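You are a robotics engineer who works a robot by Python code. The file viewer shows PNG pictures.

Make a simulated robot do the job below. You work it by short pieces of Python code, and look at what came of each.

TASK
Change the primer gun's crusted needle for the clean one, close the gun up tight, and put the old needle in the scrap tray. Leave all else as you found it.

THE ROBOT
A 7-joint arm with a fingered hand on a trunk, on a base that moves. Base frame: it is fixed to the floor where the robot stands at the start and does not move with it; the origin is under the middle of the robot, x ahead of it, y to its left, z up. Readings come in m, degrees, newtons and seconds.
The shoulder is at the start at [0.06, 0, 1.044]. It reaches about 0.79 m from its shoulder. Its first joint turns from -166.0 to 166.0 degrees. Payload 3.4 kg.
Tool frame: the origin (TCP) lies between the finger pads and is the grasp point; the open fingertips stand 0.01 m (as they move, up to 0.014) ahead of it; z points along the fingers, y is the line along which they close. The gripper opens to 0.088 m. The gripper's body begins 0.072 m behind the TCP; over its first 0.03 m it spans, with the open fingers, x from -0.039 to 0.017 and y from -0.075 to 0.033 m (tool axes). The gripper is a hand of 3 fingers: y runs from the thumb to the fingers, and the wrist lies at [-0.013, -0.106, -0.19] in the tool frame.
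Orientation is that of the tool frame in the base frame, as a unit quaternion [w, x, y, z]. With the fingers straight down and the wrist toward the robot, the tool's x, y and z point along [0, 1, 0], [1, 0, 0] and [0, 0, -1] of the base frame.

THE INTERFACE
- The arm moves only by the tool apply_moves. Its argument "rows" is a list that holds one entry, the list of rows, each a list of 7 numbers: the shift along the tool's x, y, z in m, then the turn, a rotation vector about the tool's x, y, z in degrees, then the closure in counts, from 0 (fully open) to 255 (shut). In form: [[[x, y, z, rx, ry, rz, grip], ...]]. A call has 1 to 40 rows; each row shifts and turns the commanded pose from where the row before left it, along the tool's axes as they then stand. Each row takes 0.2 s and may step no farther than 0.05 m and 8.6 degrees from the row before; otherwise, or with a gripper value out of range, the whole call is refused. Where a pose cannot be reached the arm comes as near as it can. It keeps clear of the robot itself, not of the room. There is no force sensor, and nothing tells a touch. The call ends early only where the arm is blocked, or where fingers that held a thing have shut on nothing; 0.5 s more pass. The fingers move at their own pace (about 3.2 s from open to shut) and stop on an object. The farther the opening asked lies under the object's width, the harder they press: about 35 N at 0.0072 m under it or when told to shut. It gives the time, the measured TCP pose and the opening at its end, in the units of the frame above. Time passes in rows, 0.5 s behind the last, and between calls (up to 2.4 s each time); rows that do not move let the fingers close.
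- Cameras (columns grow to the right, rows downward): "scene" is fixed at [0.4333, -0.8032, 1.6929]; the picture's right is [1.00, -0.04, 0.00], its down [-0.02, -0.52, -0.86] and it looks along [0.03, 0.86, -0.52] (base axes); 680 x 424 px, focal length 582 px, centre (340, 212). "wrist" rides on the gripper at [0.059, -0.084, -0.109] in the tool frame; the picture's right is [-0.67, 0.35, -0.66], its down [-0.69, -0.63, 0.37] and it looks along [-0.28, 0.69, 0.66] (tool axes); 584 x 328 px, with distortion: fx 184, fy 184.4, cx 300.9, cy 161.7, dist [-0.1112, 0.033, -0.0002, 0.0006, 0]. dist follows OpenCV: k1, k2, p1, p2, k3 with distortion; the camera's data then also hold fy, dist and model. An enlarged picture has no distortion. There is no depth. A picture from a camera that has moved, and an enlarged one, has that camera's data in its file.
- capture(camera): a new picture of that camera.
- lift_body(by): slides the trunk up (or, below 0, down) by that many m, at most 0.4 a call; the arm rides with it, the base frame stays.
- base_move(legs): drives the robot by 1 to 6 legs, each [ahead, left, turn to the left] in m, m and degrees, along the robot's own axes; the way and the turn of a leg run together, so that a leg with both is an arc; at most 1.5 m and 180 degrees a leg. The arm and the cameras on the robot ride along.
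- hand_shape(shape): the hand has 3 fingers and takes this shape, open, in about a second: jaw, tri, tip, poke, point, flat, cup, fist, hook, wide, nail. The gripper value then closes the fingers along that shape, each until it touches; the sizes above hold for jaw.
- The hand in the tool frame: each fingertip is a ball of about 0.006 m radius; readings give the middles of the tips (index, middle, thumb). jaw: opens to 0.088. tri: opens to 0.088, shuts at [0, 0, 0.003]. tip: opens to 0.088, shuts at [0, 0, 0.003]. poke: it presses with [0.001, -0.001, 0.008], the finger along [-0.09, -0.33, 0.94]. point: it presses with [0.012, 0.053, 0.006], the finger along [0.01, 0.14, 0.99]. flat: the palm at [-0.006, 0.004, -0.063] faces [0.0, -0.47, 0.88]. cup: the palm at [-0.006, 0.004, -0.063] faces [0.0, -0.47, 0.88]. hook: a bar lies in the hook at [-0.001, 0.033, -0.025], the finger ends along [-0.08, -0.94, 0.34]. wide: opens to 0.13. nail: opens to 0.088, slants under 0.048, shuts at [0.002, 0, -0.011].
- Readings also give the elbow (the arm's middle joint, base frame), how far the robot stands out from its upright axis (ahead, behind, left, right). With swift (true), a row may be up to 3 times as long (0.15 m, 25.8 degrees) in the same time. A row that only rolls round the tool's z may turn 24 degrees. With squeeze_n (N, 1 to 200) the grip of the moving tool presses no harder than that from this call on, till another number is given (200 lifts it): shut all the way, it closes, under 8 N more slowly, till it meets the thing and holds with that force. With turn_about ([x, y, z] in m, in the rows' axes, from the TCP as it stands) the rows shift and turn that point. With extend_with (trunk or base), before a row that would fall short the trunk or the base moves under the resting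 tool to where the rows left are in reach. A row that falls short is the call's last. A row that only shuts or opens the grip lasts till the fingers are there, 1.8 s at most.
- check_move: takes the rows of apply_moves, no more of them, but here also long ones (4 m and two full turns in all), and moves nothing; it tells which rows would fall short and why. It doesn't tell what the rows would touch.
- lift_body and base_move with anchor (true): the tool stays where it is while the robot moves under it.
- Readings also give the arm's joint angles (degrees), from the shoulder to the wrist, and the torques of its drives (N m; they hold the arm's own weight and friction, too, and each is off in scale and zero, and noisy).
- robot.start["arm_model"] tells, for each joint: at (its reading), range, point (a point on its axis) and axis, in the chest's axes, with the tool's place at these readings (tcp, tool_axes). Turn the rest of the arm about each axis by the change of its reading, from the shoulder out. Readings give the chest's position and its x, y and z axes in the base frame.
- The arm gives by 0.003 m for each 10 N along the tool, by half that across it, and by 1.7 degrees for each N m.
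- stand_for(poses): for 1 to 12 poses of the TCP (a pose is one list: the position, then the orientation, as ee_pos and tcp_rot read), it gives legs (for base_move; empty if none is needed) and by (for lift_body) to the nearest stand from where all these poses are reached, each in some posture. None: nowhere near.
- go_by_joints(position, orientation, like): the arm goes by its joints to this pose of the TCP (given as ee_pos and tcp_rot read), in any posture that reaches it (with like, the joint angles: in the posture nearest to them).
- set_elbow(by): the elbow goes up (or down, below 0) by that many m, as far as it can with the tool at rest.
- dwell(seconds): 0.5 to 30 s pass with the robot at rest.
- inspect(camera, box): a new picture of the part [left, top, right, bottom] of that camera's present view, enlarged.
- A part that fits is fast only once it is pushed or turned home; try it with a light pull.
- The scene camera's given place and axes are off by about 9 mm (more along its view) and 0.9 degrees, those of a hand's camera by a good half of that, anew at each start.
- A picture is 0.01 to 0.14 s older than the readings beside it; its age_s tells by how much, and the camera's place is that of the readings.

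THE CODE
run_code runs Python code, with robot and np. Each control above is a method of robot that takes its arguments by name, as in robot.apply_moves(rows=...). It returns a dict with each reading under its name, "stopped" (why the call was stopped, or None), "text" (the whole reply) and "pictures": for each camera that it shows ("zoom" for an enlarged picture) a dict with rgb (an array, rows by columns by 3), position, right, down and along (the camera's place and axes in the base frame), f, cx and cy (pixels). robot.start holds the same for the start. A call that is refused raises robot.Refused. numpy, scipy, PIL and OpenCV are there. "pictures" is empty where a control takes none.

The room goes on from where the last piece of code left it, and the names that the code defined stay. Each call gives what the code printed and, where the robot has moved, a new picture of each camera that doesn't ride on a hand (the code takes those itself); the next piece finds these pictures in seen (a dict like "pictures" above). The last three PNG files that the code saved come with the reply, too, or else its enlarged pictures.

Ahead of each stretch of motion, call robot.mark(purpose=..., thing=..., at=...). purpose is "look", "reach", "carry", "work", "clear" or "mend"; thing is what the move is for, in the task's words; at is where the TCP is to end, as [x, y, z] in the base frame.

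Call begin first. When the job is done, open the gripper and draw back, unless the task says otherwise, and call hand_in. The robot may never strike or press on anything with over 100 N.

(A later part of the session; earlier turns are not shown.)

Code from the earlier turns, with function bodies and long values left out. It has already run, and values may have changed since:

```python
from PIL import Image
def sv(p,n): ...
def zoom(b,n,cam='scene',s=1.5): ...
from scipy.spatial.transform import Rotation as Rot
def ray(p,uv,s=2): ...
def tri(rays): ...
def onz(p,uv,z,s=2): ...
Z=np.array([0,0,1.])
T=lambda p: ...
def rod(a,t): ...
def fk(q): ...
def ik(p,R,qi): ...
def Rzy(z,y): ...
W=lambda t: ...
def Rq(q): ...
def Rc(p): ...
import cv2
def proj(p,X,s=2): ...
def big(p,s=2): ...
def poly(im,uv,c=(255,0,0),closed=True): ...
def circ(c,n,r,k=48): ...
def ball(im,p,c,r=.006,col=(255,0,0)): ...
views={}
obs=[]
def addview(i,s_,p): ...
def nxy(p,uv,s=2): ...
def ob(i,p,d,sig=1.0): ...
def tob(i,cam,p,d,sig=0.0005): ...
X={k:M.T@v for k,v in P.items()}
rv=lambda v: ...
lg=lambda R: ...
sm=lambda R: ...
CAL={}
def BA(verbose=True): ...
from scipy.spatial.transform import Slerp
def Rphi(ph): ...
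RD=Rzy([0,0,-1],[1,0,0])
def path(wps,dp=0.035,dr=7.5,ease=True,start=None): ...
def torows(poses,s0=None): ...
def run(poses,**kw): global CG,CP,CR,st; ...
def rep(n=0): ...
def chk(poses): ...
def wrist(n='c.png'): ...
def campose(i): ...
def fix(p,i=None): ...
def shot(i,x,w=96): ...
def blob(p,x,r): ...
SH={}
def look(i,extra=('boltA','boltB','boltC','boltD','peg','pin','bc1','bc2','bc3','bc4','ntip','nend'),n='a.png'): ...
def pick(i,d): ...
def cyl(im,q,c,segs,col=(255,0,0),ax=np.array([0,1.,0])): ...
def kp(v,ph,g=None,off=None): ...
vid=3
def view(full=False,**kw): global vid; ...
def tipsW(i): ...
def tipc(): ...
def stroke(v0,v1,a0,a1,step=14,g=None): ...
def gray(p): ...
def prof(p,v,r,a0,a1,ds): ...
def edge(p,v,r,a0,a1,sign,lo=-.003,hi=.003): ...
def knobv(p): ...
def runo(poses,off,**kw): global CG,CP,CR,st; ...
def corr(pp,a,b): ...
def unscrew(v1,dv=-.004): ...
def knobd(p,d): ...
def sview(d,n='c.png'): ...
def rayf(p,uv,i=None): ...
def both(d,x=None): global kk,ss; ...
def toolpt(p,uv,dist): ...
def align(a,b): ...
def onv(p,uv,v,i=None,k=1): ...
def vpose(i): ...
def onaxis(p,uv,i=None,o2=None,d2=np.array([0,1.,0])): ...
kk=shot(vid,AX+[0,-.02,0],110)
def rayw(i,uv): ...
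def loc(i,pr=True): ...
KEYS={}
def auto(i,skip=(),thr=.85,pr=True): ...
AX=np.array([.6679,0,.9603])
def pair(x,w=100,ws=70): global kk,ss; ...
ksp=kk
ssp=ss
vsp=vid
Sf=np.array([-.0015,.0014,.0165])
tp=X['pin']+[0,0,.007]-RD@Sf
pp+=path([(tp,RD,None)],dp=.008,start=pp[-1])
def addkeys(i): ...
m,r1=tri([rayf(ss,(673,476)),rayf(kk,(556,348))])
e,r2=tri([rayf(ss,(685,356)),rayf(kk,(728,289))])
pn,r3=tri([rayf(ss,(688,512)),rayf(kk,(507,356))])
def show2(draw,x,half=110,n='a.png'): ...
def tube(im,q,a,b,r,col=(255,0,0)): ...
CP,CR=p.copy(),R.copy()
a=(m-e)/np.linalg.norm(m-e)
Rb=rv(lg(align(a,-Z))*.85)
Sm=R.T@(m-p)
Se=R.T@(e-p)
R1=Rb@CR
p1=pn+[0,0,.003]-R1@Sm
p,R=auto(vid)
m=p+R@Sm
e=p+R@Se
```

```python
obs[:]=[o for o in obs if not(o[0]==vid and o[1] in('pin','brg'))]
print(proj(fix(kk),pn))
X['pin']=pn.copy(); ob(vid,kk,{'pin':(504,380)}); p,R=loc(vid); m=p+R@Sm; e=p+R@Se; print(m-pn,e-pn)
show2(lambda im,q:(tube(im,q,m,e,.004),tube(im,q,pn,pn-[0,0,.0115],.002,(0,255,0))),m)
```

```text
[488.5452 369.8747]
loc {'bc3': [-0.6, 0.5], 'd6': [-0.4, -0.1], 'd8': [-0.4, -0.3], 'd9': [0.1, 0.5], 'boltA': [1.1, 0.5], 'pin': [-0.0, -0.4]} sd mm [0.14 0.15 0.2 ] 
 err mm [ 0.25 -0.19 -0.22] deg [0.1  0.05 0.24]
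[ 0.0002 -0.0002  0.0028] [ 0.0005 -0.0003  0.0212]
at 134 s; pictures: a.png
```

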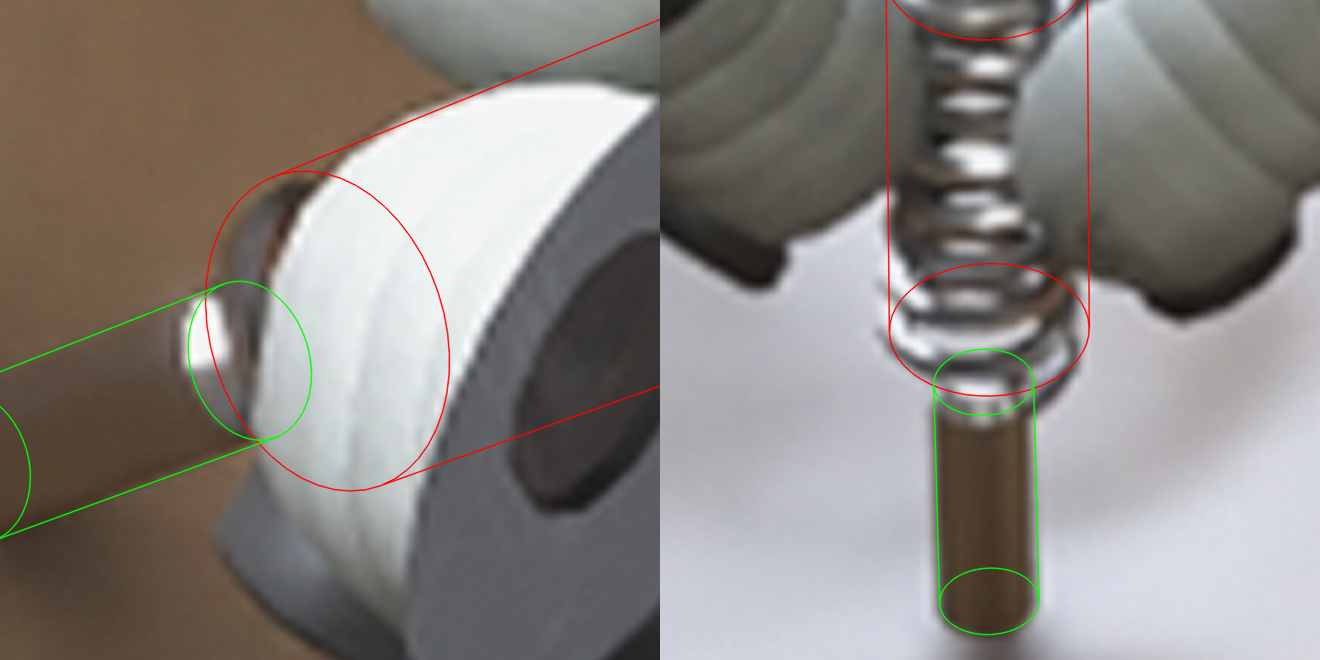

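```python
run(path([(CP+[0,0,-.0118],None,None)],dp=.002))
view(); p,R=auto(vid,skip=('pin','brg')); pair(X['pin']+[0,0,.004]); m=p+R@Sm; e=p+R@Se; print(m-pn,e-pn)
```

```text
rows 6 t 135.5 stopped None pos [0.4511 0.0511 0.7956] err mm [0.2 1.8 0.7] deg [ 0.07 -0.14  0.39] open 0.0032
  tips [[0.0046, 0.0058, 0.0032], [-0.0099, 0.0065, 0.0034], [-0.0004, -0.0062, 0.0023]] 
  q [-106.9, 43.1, -49.0, 128.6, 129.6, -9.8, -60.5] tq [-0.13, -6.82, -2.97, -2.86, 0.02, -0.16, 0.08] chest z 1.0434
loc {'bc3': [-0.6, 0.6], 'd6': [-0.7, 0.2], 'd8': [-0.1, 0.1], 'd9': [-0.6, 0.8], 'boltA': [2.7, -1.2]} sd mm [0.2  0.35 0.28] 
 err mm [ 0.2   0.33 -0.47] deg [-0.04 -0.08  0.3 ]
[ 0.0002  0.0003 -0.0093] [0.0004 0.0002 0.0092]
at 136 s; pictures: scene, w.png, b.png, c.png
```

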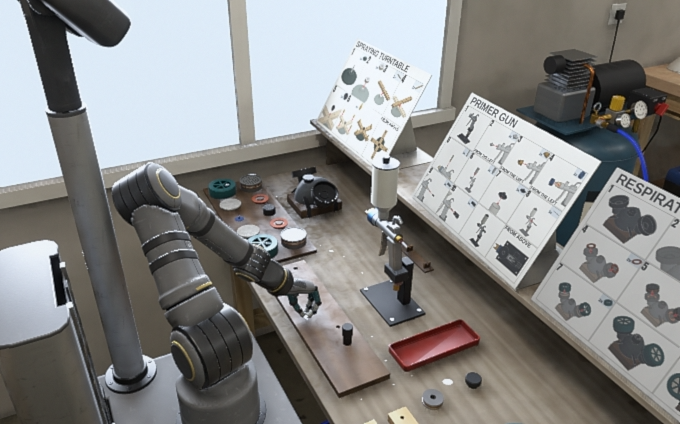

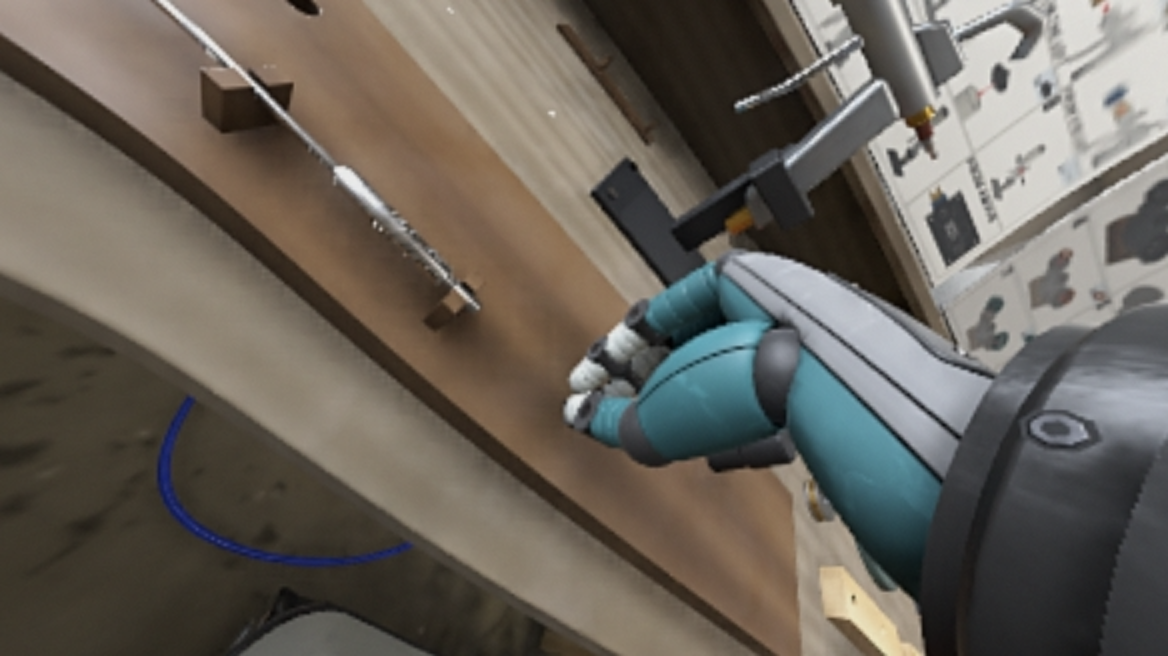

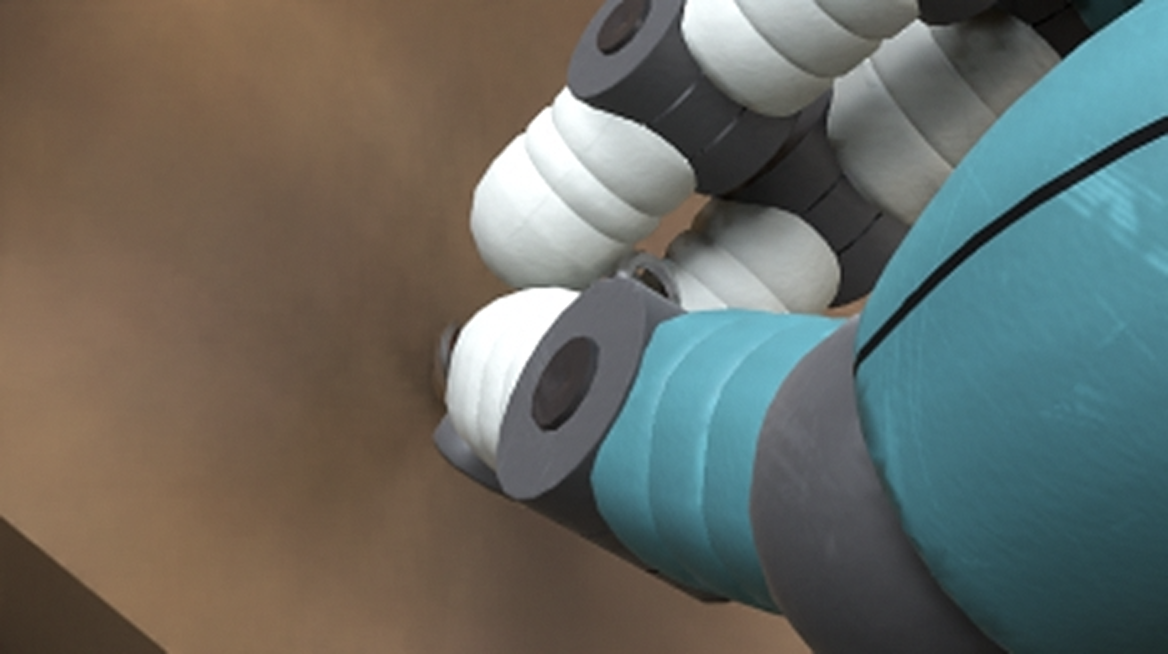

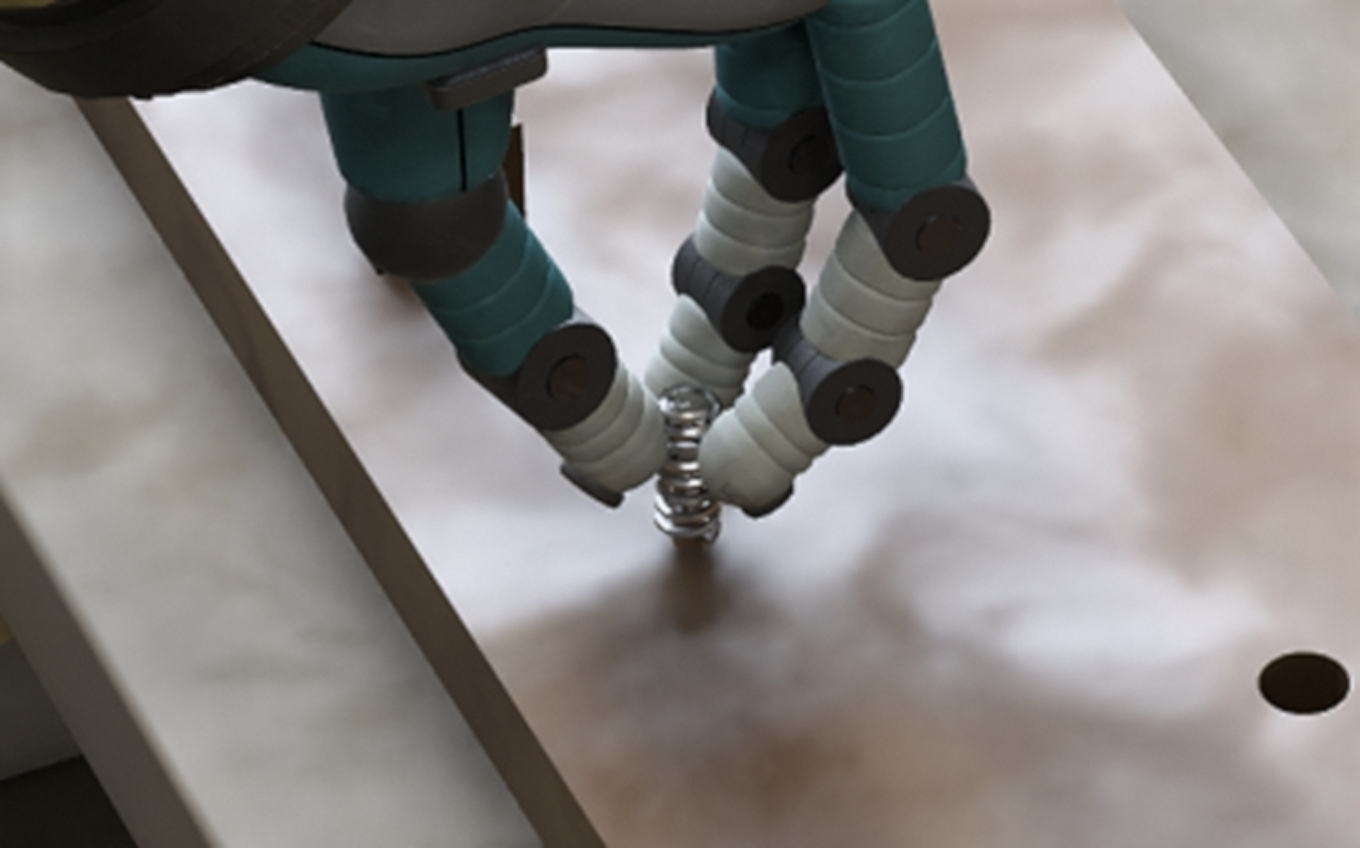

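```python
n1=shot(vid,X['nend']+[0,.03,0],150); ns=shot('S',X['nend']+[0,.03,0],70); Image.fromarray(big(n1)).save('n1.png')
robot.mark(purpose='clear',thing="needle's spring",at=W(CP+[0,0,.03]).tolist())
Psp,Rsp=CP.copy(),CR.copy()
run([(CP+[0,0,-.0005],CR,248),(CP+[0,0,-.0005],CR,195),(CP+[0,0,.008],CR,195),(CP+[0,0,.03],CR,195)])
RN=Rzy([0,0,-1],[np.cos(np.radians(8)),-np.sin(np.radians(8)),0])
NO=np.array([.0025,0,.0022]); pg=AX+[0,-.007,0]-RN@NO
robot.mark(purpose='reach',thing="crusted needle",at=W(pg).tolist())
pp=path([([.52,.01,.93],None,None),([.62,-.05,.995],RN,190),(pg+[0,-.04,.015],RN,190),(pg+[0,-.02,0],RN,190)],dp=.03)
run(pp); view(True,extra=('boltA','boltB','boltC','boltD','j1','j2','hook')); pair(AX+[0,-.01,0],120,90)
```

```text
rows 4 t 137.6 stopped None pos [0.4505 0.0502 0.8233] err mm [-0.4  0.9 -1.6] deg [ 0.   -0.05  0.39] open 0.02
  tips [[0.0054, 0.0157, 0.0034], [-0.0096, 0.0158, 0.0043], [0.0, -0.0163, 0.0016]] 
  q [-106.3, 34.1, -48.9, 129.7, 127.8, -15.9, -64.5] tq [0.12, -7.03, -2.26, -3.41, -0.07, -0.25, 0.06] chest z 1.0434
rows 12 t 140.6 stopped None pos [ 0.6693 -0.0272  0.9627] err mm [1.8 2.3 0.2] deg [0.26 0.01 0.23] open 0.0214
  tips [[0.0044, 0.0168, 0.0043], [-0.0097, 0.017, 0.0038], [-0.0004, -0.0175, 0.0023]] 
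  q [-42.9, 25.5, -20.0, 93.4, 158.2, -33.2, -129.4] tq [0.38, -9.13, -0.82, -5.87, -0.2, 0.39, 0.04] chest z 1.0421
at 141 s; pictures: scene, a.png, b.png, c.png
```

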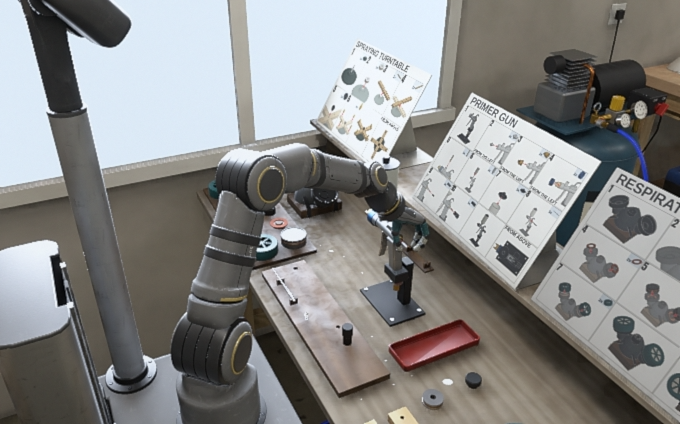

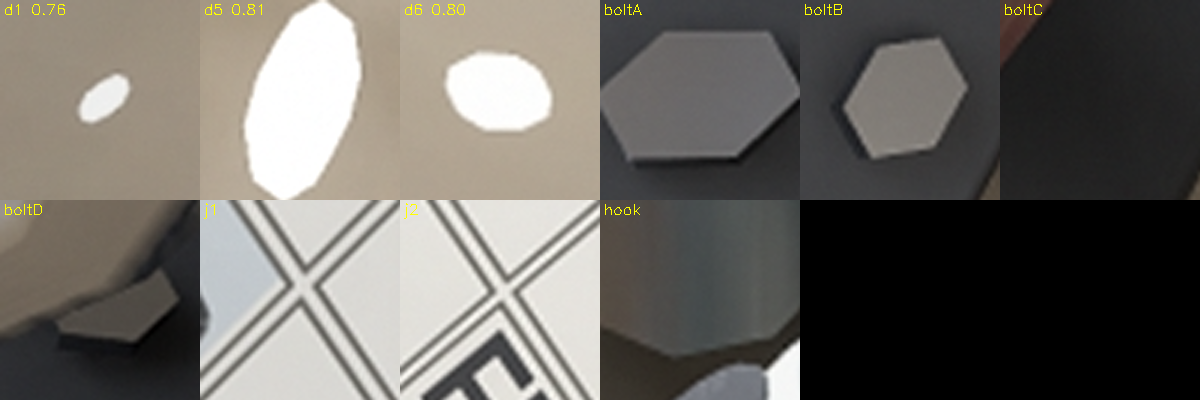

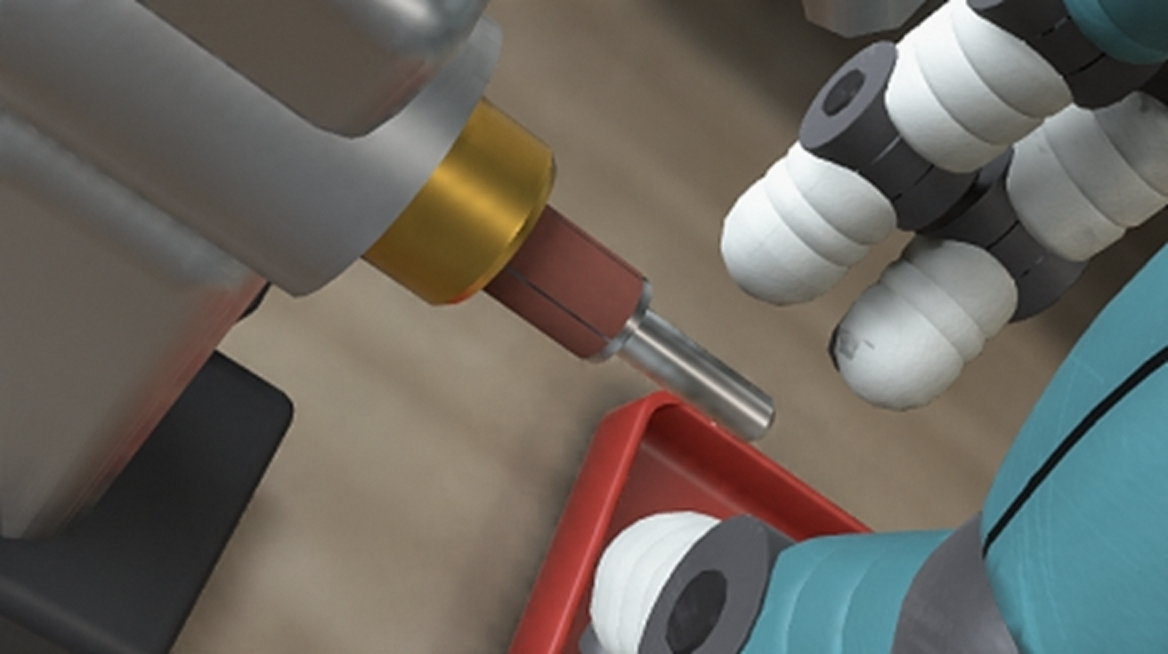

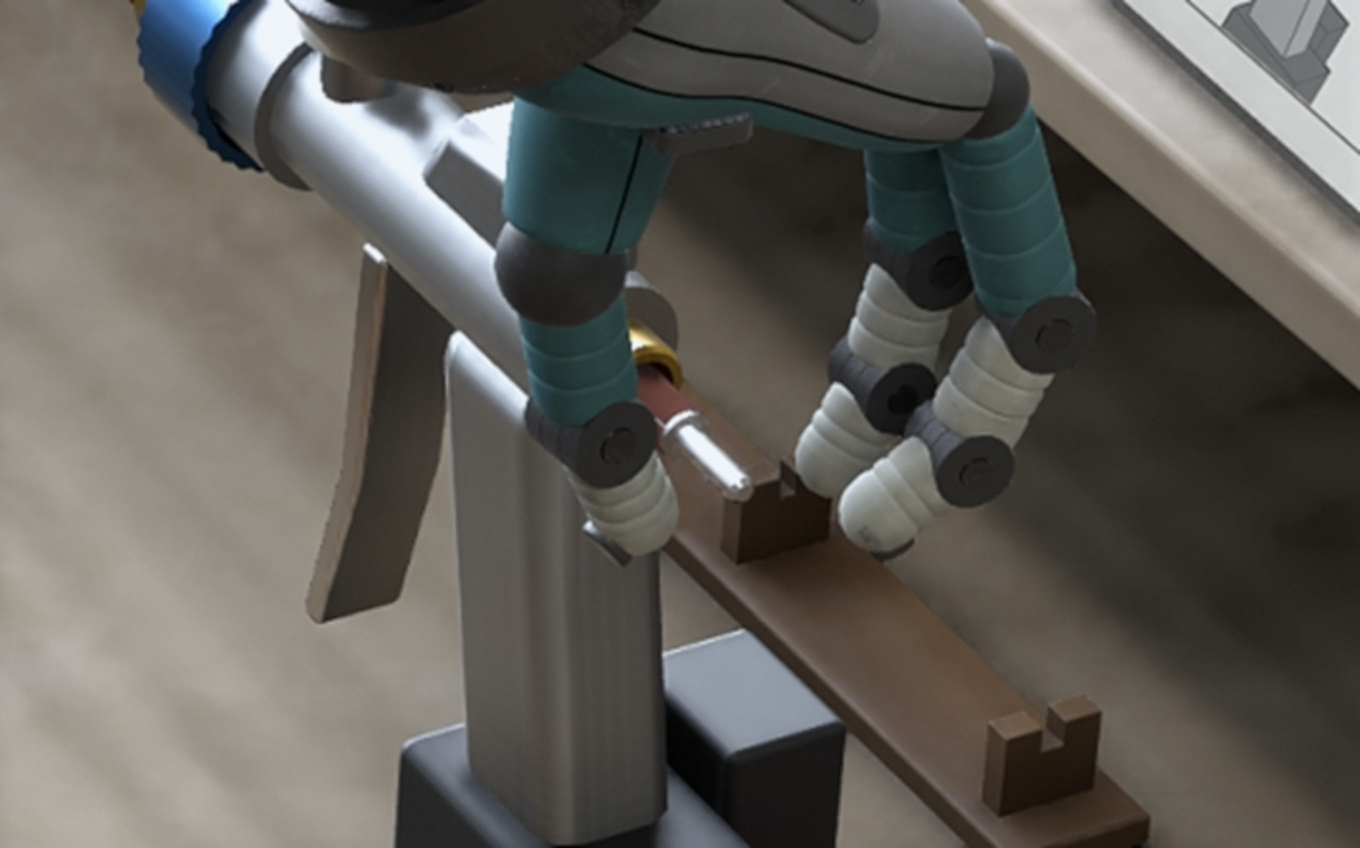

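```python
pick(vid,{'d1':(105,98),'d5':(303,100),'d6':(499,91),'boltA':(699,95),'boltB':(905,98),'j1':(303,286),'j2':(505,292)}); addkeys(vid); vtop=vid
X['tail']=AX+[0,-.0273,0]; ob(vid,kk,{'tail':(763,421)},2); ob(vsp,ksp,{'tail':(582,338)},1.5); ob('S',ssp,{'tail':(682,421)},2)
for k_ in list(views):
    if not any(o[0]==k_ for o in obs) and k_>3: views.pop(k_); CAL['v'].pop(k_,None)
BA()
for k in ('knob','tail','boss','hook','lid','pin','peg','nend','ntip','boltA','boltB','bc1','bc4'): print(k,X[k],CAL['sd'][k])
p,R=loc(vid)
print('boss',onaxis(kk,(508,232)),'collar',onaxis(kk,(623,323)))
RT=Rzy([0,0,-1],[0,-1,0])
chk([(pg,RN,190),(pg+[0,-.08,0],RD,190),(pg+[0,-.15,0],RD,190),(np.array([.63,-.15,.88]),RT,190),(np.array([.63,-.15,.77]),RT,190)])
RT2=Rzy([0,0,-1],[0,1,0])
chk([(pg,RN,190),(pg+[0,-.08,0],RD,190),(pg+[0,-.15,0],RD,190),(np.array([.72,-.15,.88]),RT2,190),(np.array([.72,-.15,.77]),RT2,190)])
```

```text
cost 93.06957086405413 433 scene [-0.0089  0.0006 -0.0065 -0.0006 -0.0097  0.0006] hand [ 0.0006  0.0043  0.0019 -0.0038 -0.0075  0.0044] sd [0.0002 0.0003 0.0003 0.0007 0.0007 0.0008]
 bad 0 peg [ 3.0107 -0.6812]
tips [ 0.4  0.8 -0.  -1.6 -0.9 -1.5  0.6  1.2 -0.2 -2.   0.9  0.5  1.4  0.5
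 -1.1 -0.8]
knob [ 0.6679 -0.0374  0.9604] [0.0003 0.0004 0.0003]
tail [ 0.6681 -0.0267  0.9596] [0.0003 0.0003 0.0003]
boss [0.6682 0.0012 0.9603] [0.0008 0.0014 0.0007]
hook [0.6685 0.0034 1.0043] [0.0005 0.0008 0.0003]
lid [0.6684 0.0823 1.1345] [0.0006 0.0005 0.0006]
pin [0.4532 0.0475 0.7877] [0.0003 0.0003 0.0003]
peg [ 0.5028 -0.063   0.792 ] [0.0004 0.0003 0.0004]
nend [0.4481 0.1038 0.7896] [0.0003 0.0003 0.0003]
ntip [0.4484 0.251  0.7905] [0.0004 0.0004 0.0005]
boltA [0.6354 0.0902 0.7718] [0.0003 0.0003 0.0003]
boltB [ 0.6351 -0.0361  0.7719] [0.0003 0.0003 0.0003]
bc1 [0.4234 0.2666 0.776 ] [0.0004 0.0004 0.0004]
bc4 [ 0.4232 -0.1829  0.776 ] [0.0004 0.0003 0.0004]
loc {'d1': [-0.1, 0.1], 'd5': [0.4, -0.2], 'd6': [0.1, 0.4], 'boltA': [-0.3, -0.5], 'boltB': [0.1, -0.2], 'j1': [0.7, 0.0], 'j2': [-0.5, 0.0], 'tail': [-0.7, 0.5]} sd mm [0.15 0.12 0.13] 
 err mm [ 0.75  2.48 -0.15] deg [ 0.24 -0.04  0.19]
boss (array([0.6681, 0.0011, 0.9604]), np.float64(0.0005280668175601361)) collar (array([ 0.6679, -0.0111,  0.9603]), np.float64(6.8795296095486e-05))
every row is in reach
fingertips at the last pose, as now bent (base frame): [[0.647, 0.114, 0.765], [0.634, 0.108, 0.765], [0.628, 0.144, 0.767]]
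would fall short: row 4, 5 (row 4: joint 7 at its end (1 is at the shoulder); short by 0.059 m and 54.0 degrees; another posture of the arm reaches the last pose; with extend_with the robot looks for a place from which the rows are in reach)
fingertips at the last pose, as now bent (base frame): [[0.705, 0.179, 0.765], [0.719, 0.185, 0.765], [0.725, 0.149, 0.767]]
at 141 s; pictures: scene
```

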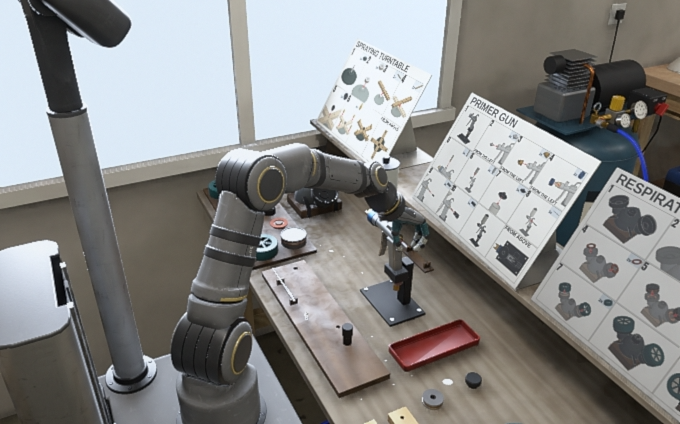

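```python
AX=np.array([.668,0,.9602]); CP,CR=p.copy(),R.copy()
pg=AX+[0,-.0068,0]-RN@NO
run(path([(pg,RN,205)],dp=.005)); view(); p,R=auto(vid); print(R.T@(AX+[0,-.0068,0]-p)); pair(AX+[0,-.01,0],120,90)
```

```text
rows 4 t 141.9 stopped None pos [ 0.6661 -0.0087  0.9615] err mm [-1.6  0.6 -0.9] deg [-0.32  0.35  0.23] open 0.0157
  tips [[0.0049, 0.0148, 0.0036], [-0.0091, 0.0148, 0.0029], [-0.0009, -0.0145, 0.0027]] 
  q [-39.0, 26.6, -12.6, 90.8, 152.3, -36.2, -124.0] tq [0.55, -9.33, -0.49, -6.47, -0.28, 0.27, 0.09] chest z 1.0426
loc {'d1': [0.0, -0.1], 'boltB': [0.3, 0.0], 'd6': [0.1, 0.2], 'boltA': [-0.3, -0.5], 'j1': [0.2, -0.0], 'j2': [-0.0, 0.3]} sd mm [0.18 0.15 0.17] 
 err mm [-0.59  0.01 -0.66] deg [-0.25  0.21  0.18]
[0.0026 0.0006 0.0015]
at 142 s; pictures: scene, w.png, b.png, c.png
```

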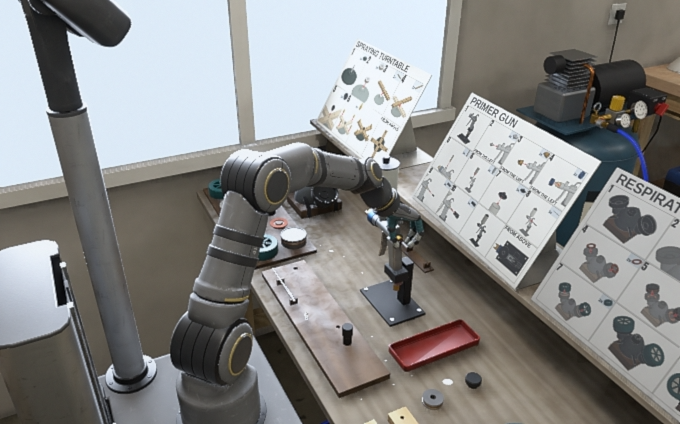

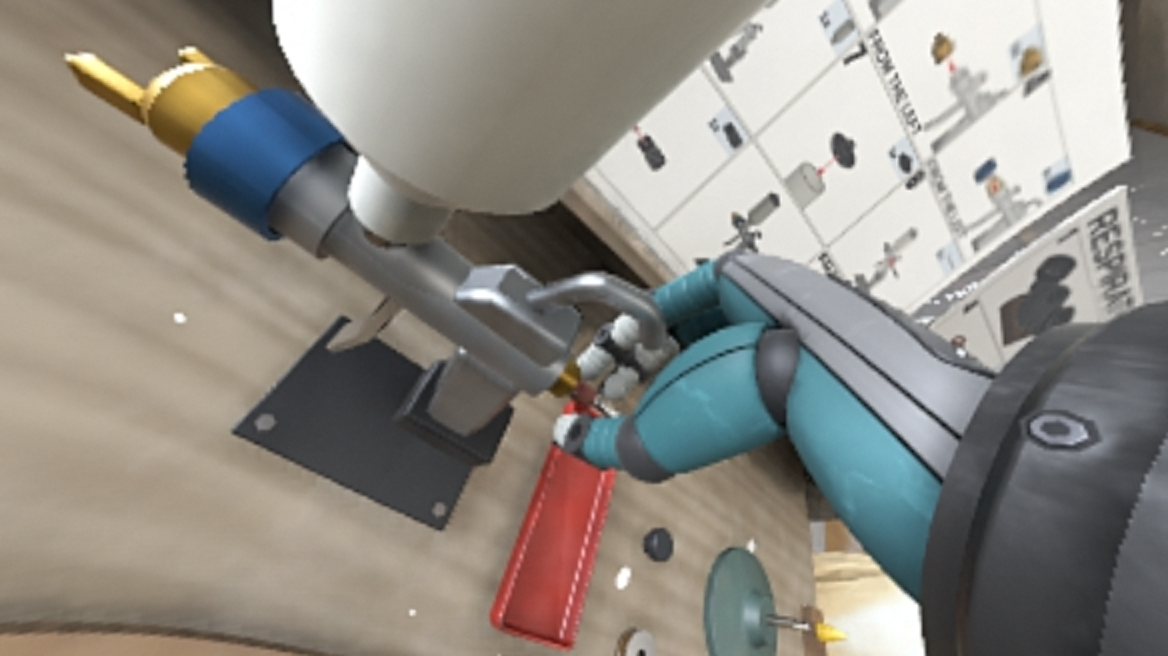

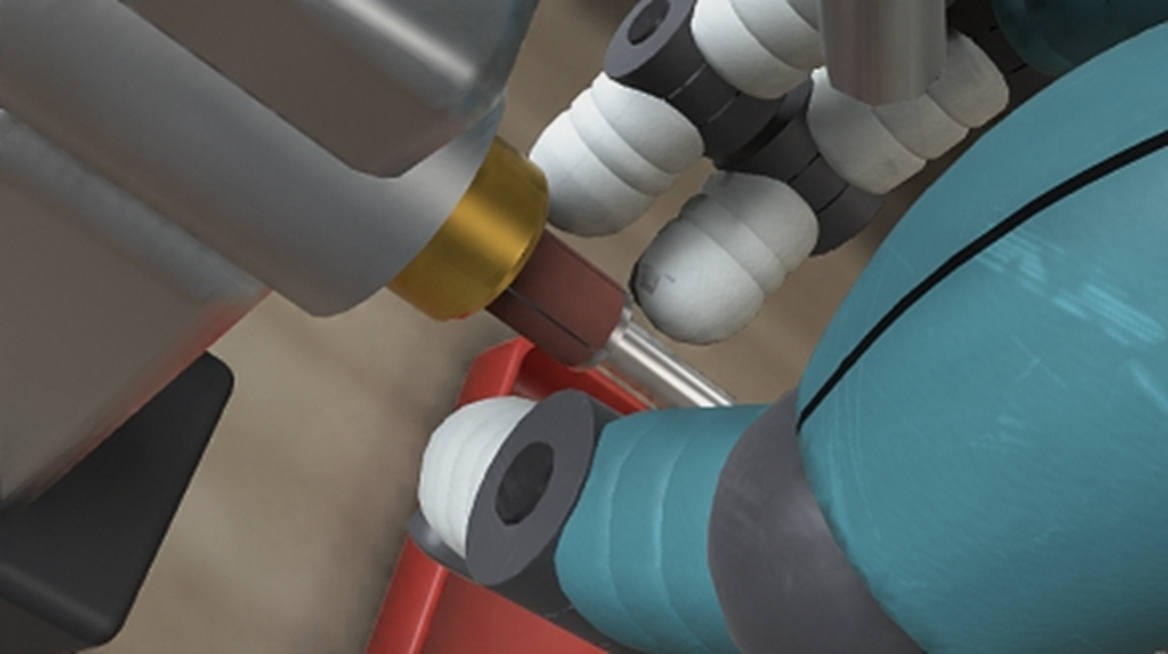

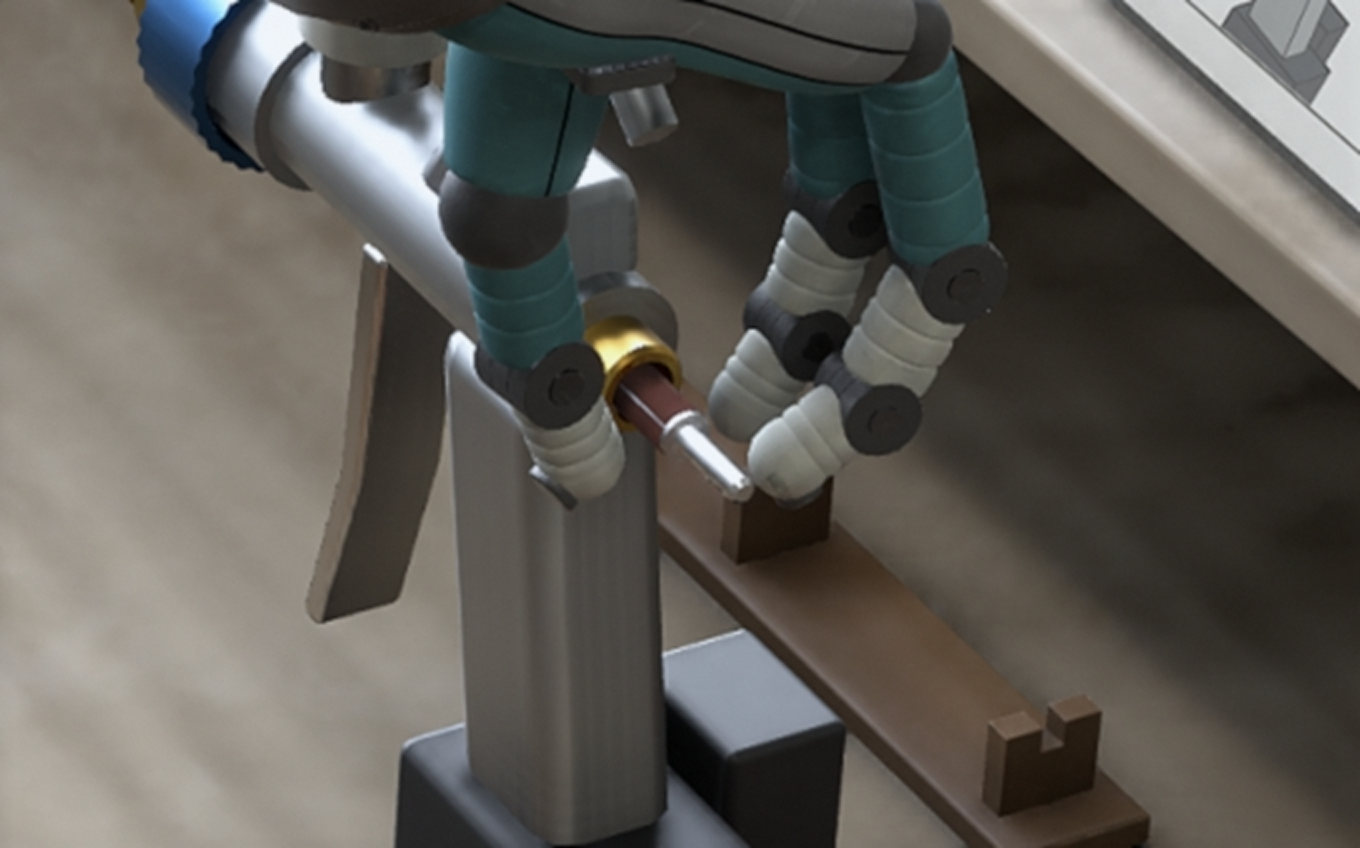

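```python
p1=CP+[.0004,0,.0012]
run([(p1,CR,212),(p1,CR,255),(p1,CR,255),(p1,CR,255)],squeeze_n=12)
robot.mark(purpose='work',thing="crusted needle (pull out)",at=W(p1+[0,-.15,0]).tolist())
run(path([(CP+[0,-.018,0],None,None)],dp=.003))
view(); p,R=auto(vid); print(R.T@(AX+[0,-.0248,0]-p)); pair(AX+[0,-.02,0],120,90)
```

```text
rows 4 t 143.6 stopped None pos [ 0.6675 -0.0098  0.9633] err mm [-0.5 -0.5 -0.3] deg [-0.37  0.19  0.39] open 0.0004
  tips [[0.0055, 0.0071, 0.0031], [-0.0093, 0.0081, 0.0037], [-0.0007, -0.0062, 0.003]] 
  q [-38.8, 26.6, -12.4, 90.6, 152.4, -36.4, -124.3] tq [0.19, -9.65, -1.04, -6.21, -0.19, 0.29, 0.06] chest z 1.0426
rows 7 t 145.4 stopped None pos [ 0.6679 -0.0273  0.9624] err mm [-0.1 -0.1 -1.2] deg [-0.37  0.19  0.39] open 0.0004
  tips [[0.0055, 0.0071, 0.0031], [-0.0094, 0.0077, 0.0044], [0.0006, -0.007, 0.0022]] 
  q [-32.4, 24.4, -6.8, 93.3, 148.6, -35.4, -123.4] tq [0.41, -9.24, -0.55, -6.27, -0.2, 0.3, 0.05] chest z 1.0426
loc {'d1': [0.1, -0.2], 'boltB': [-0.1, -0.0], 'd6': [-0.2, 0.2], 'boltA': [0.0, -0.4], 'j1': [0.1, 0.5], 'j2': [0.3, 0.2]} sd mm [0.18 0.15 0.16] 
 err mm [-0.29 -0.32 -0.27] deg [-0.2   0.18  0.26]
[ 0.0028 -0.0001  0.0031]
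at 145 s; pictures: scene, w.png, b.png, c.png
```

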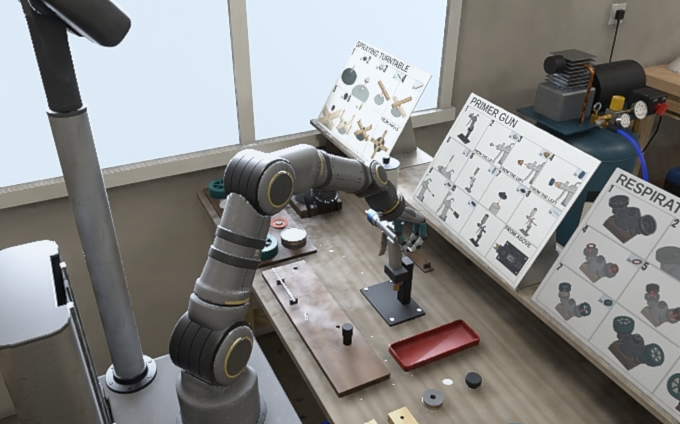

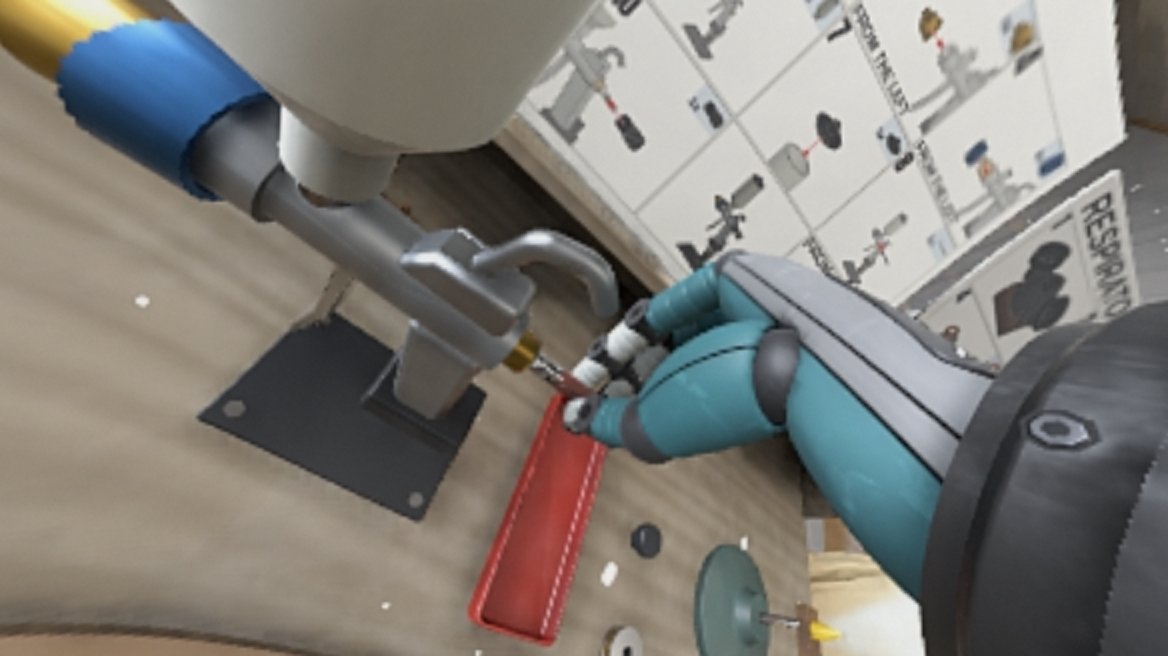

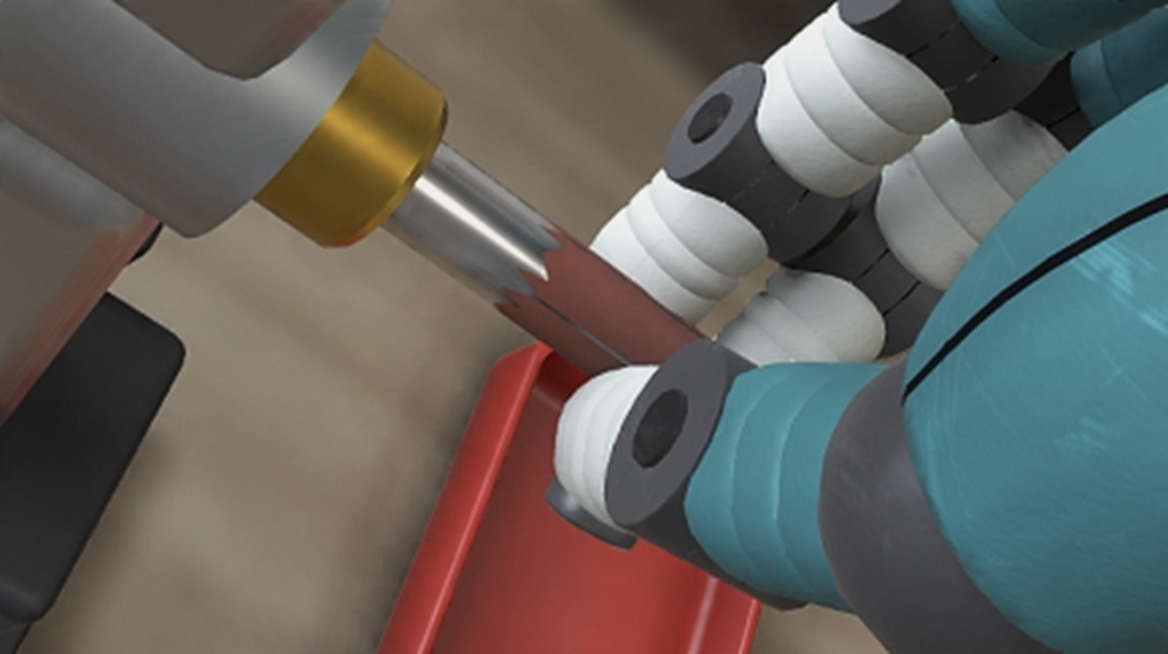

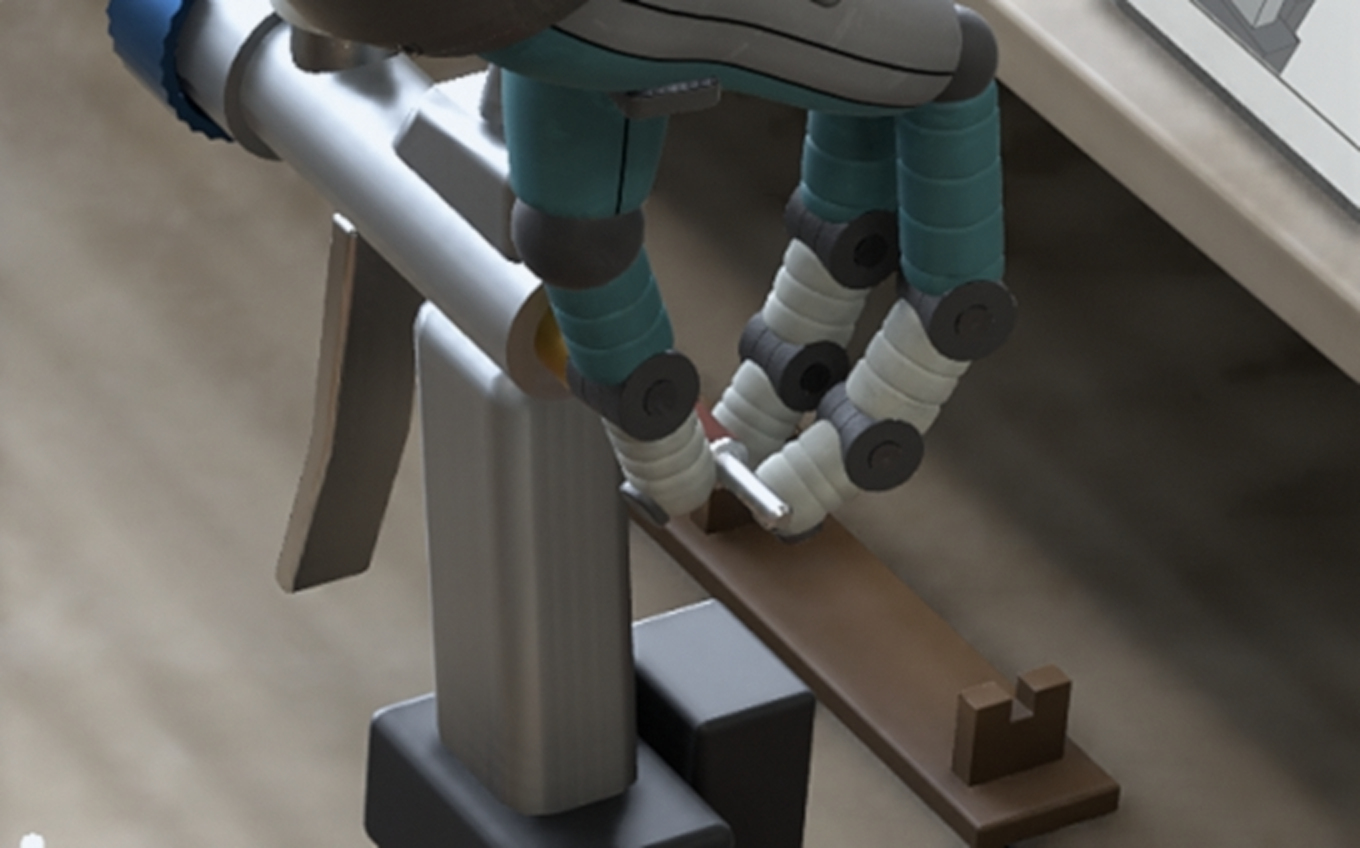

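```python
run(path([(CP+[0,-.085,0],None,None)],dp=.008))
view(); p,R=auto(vid); print(R.T@(AX+[0,-.11,0]-p)); pair(AX+[0,-.06,0],220,110)
```

```text
rows 11 t 148.1 stopped None pos [ 0.667  -0.1125  0.9634] err mm [-1.  -0.2 -0.2] deg [-0.21  0.15  0.39] open 0.0007
  tips [[0.0055, 0.0071, 0.0031], [-0.0091, 0.0066, 0.0035], [0.0006, -0.007, 0.0022]] 
  q [-20.4, 17.8, -5.0, 102.7, 152.0, -28.3, -134.7] tq [0.53, -9.13, -0.25, -5.59, -0.07, 0.29, 0.04] chest z 1.0426
loc {'d1': [-0.1, -0.3], 'd2': [-0.2, 0.3], 'boltB': [0.3, -0.1], 'boltA': [0.0, 0.1]} sd mm [0.31 0.31 0.3 ] 
 err mm [-1.07 -0.5   0.26] deg [-0.19  0.1   0.28]
[0.0029 0.0006 0.0036]
at 148 s; pictures: scene, w.png, b.png, c.png
```

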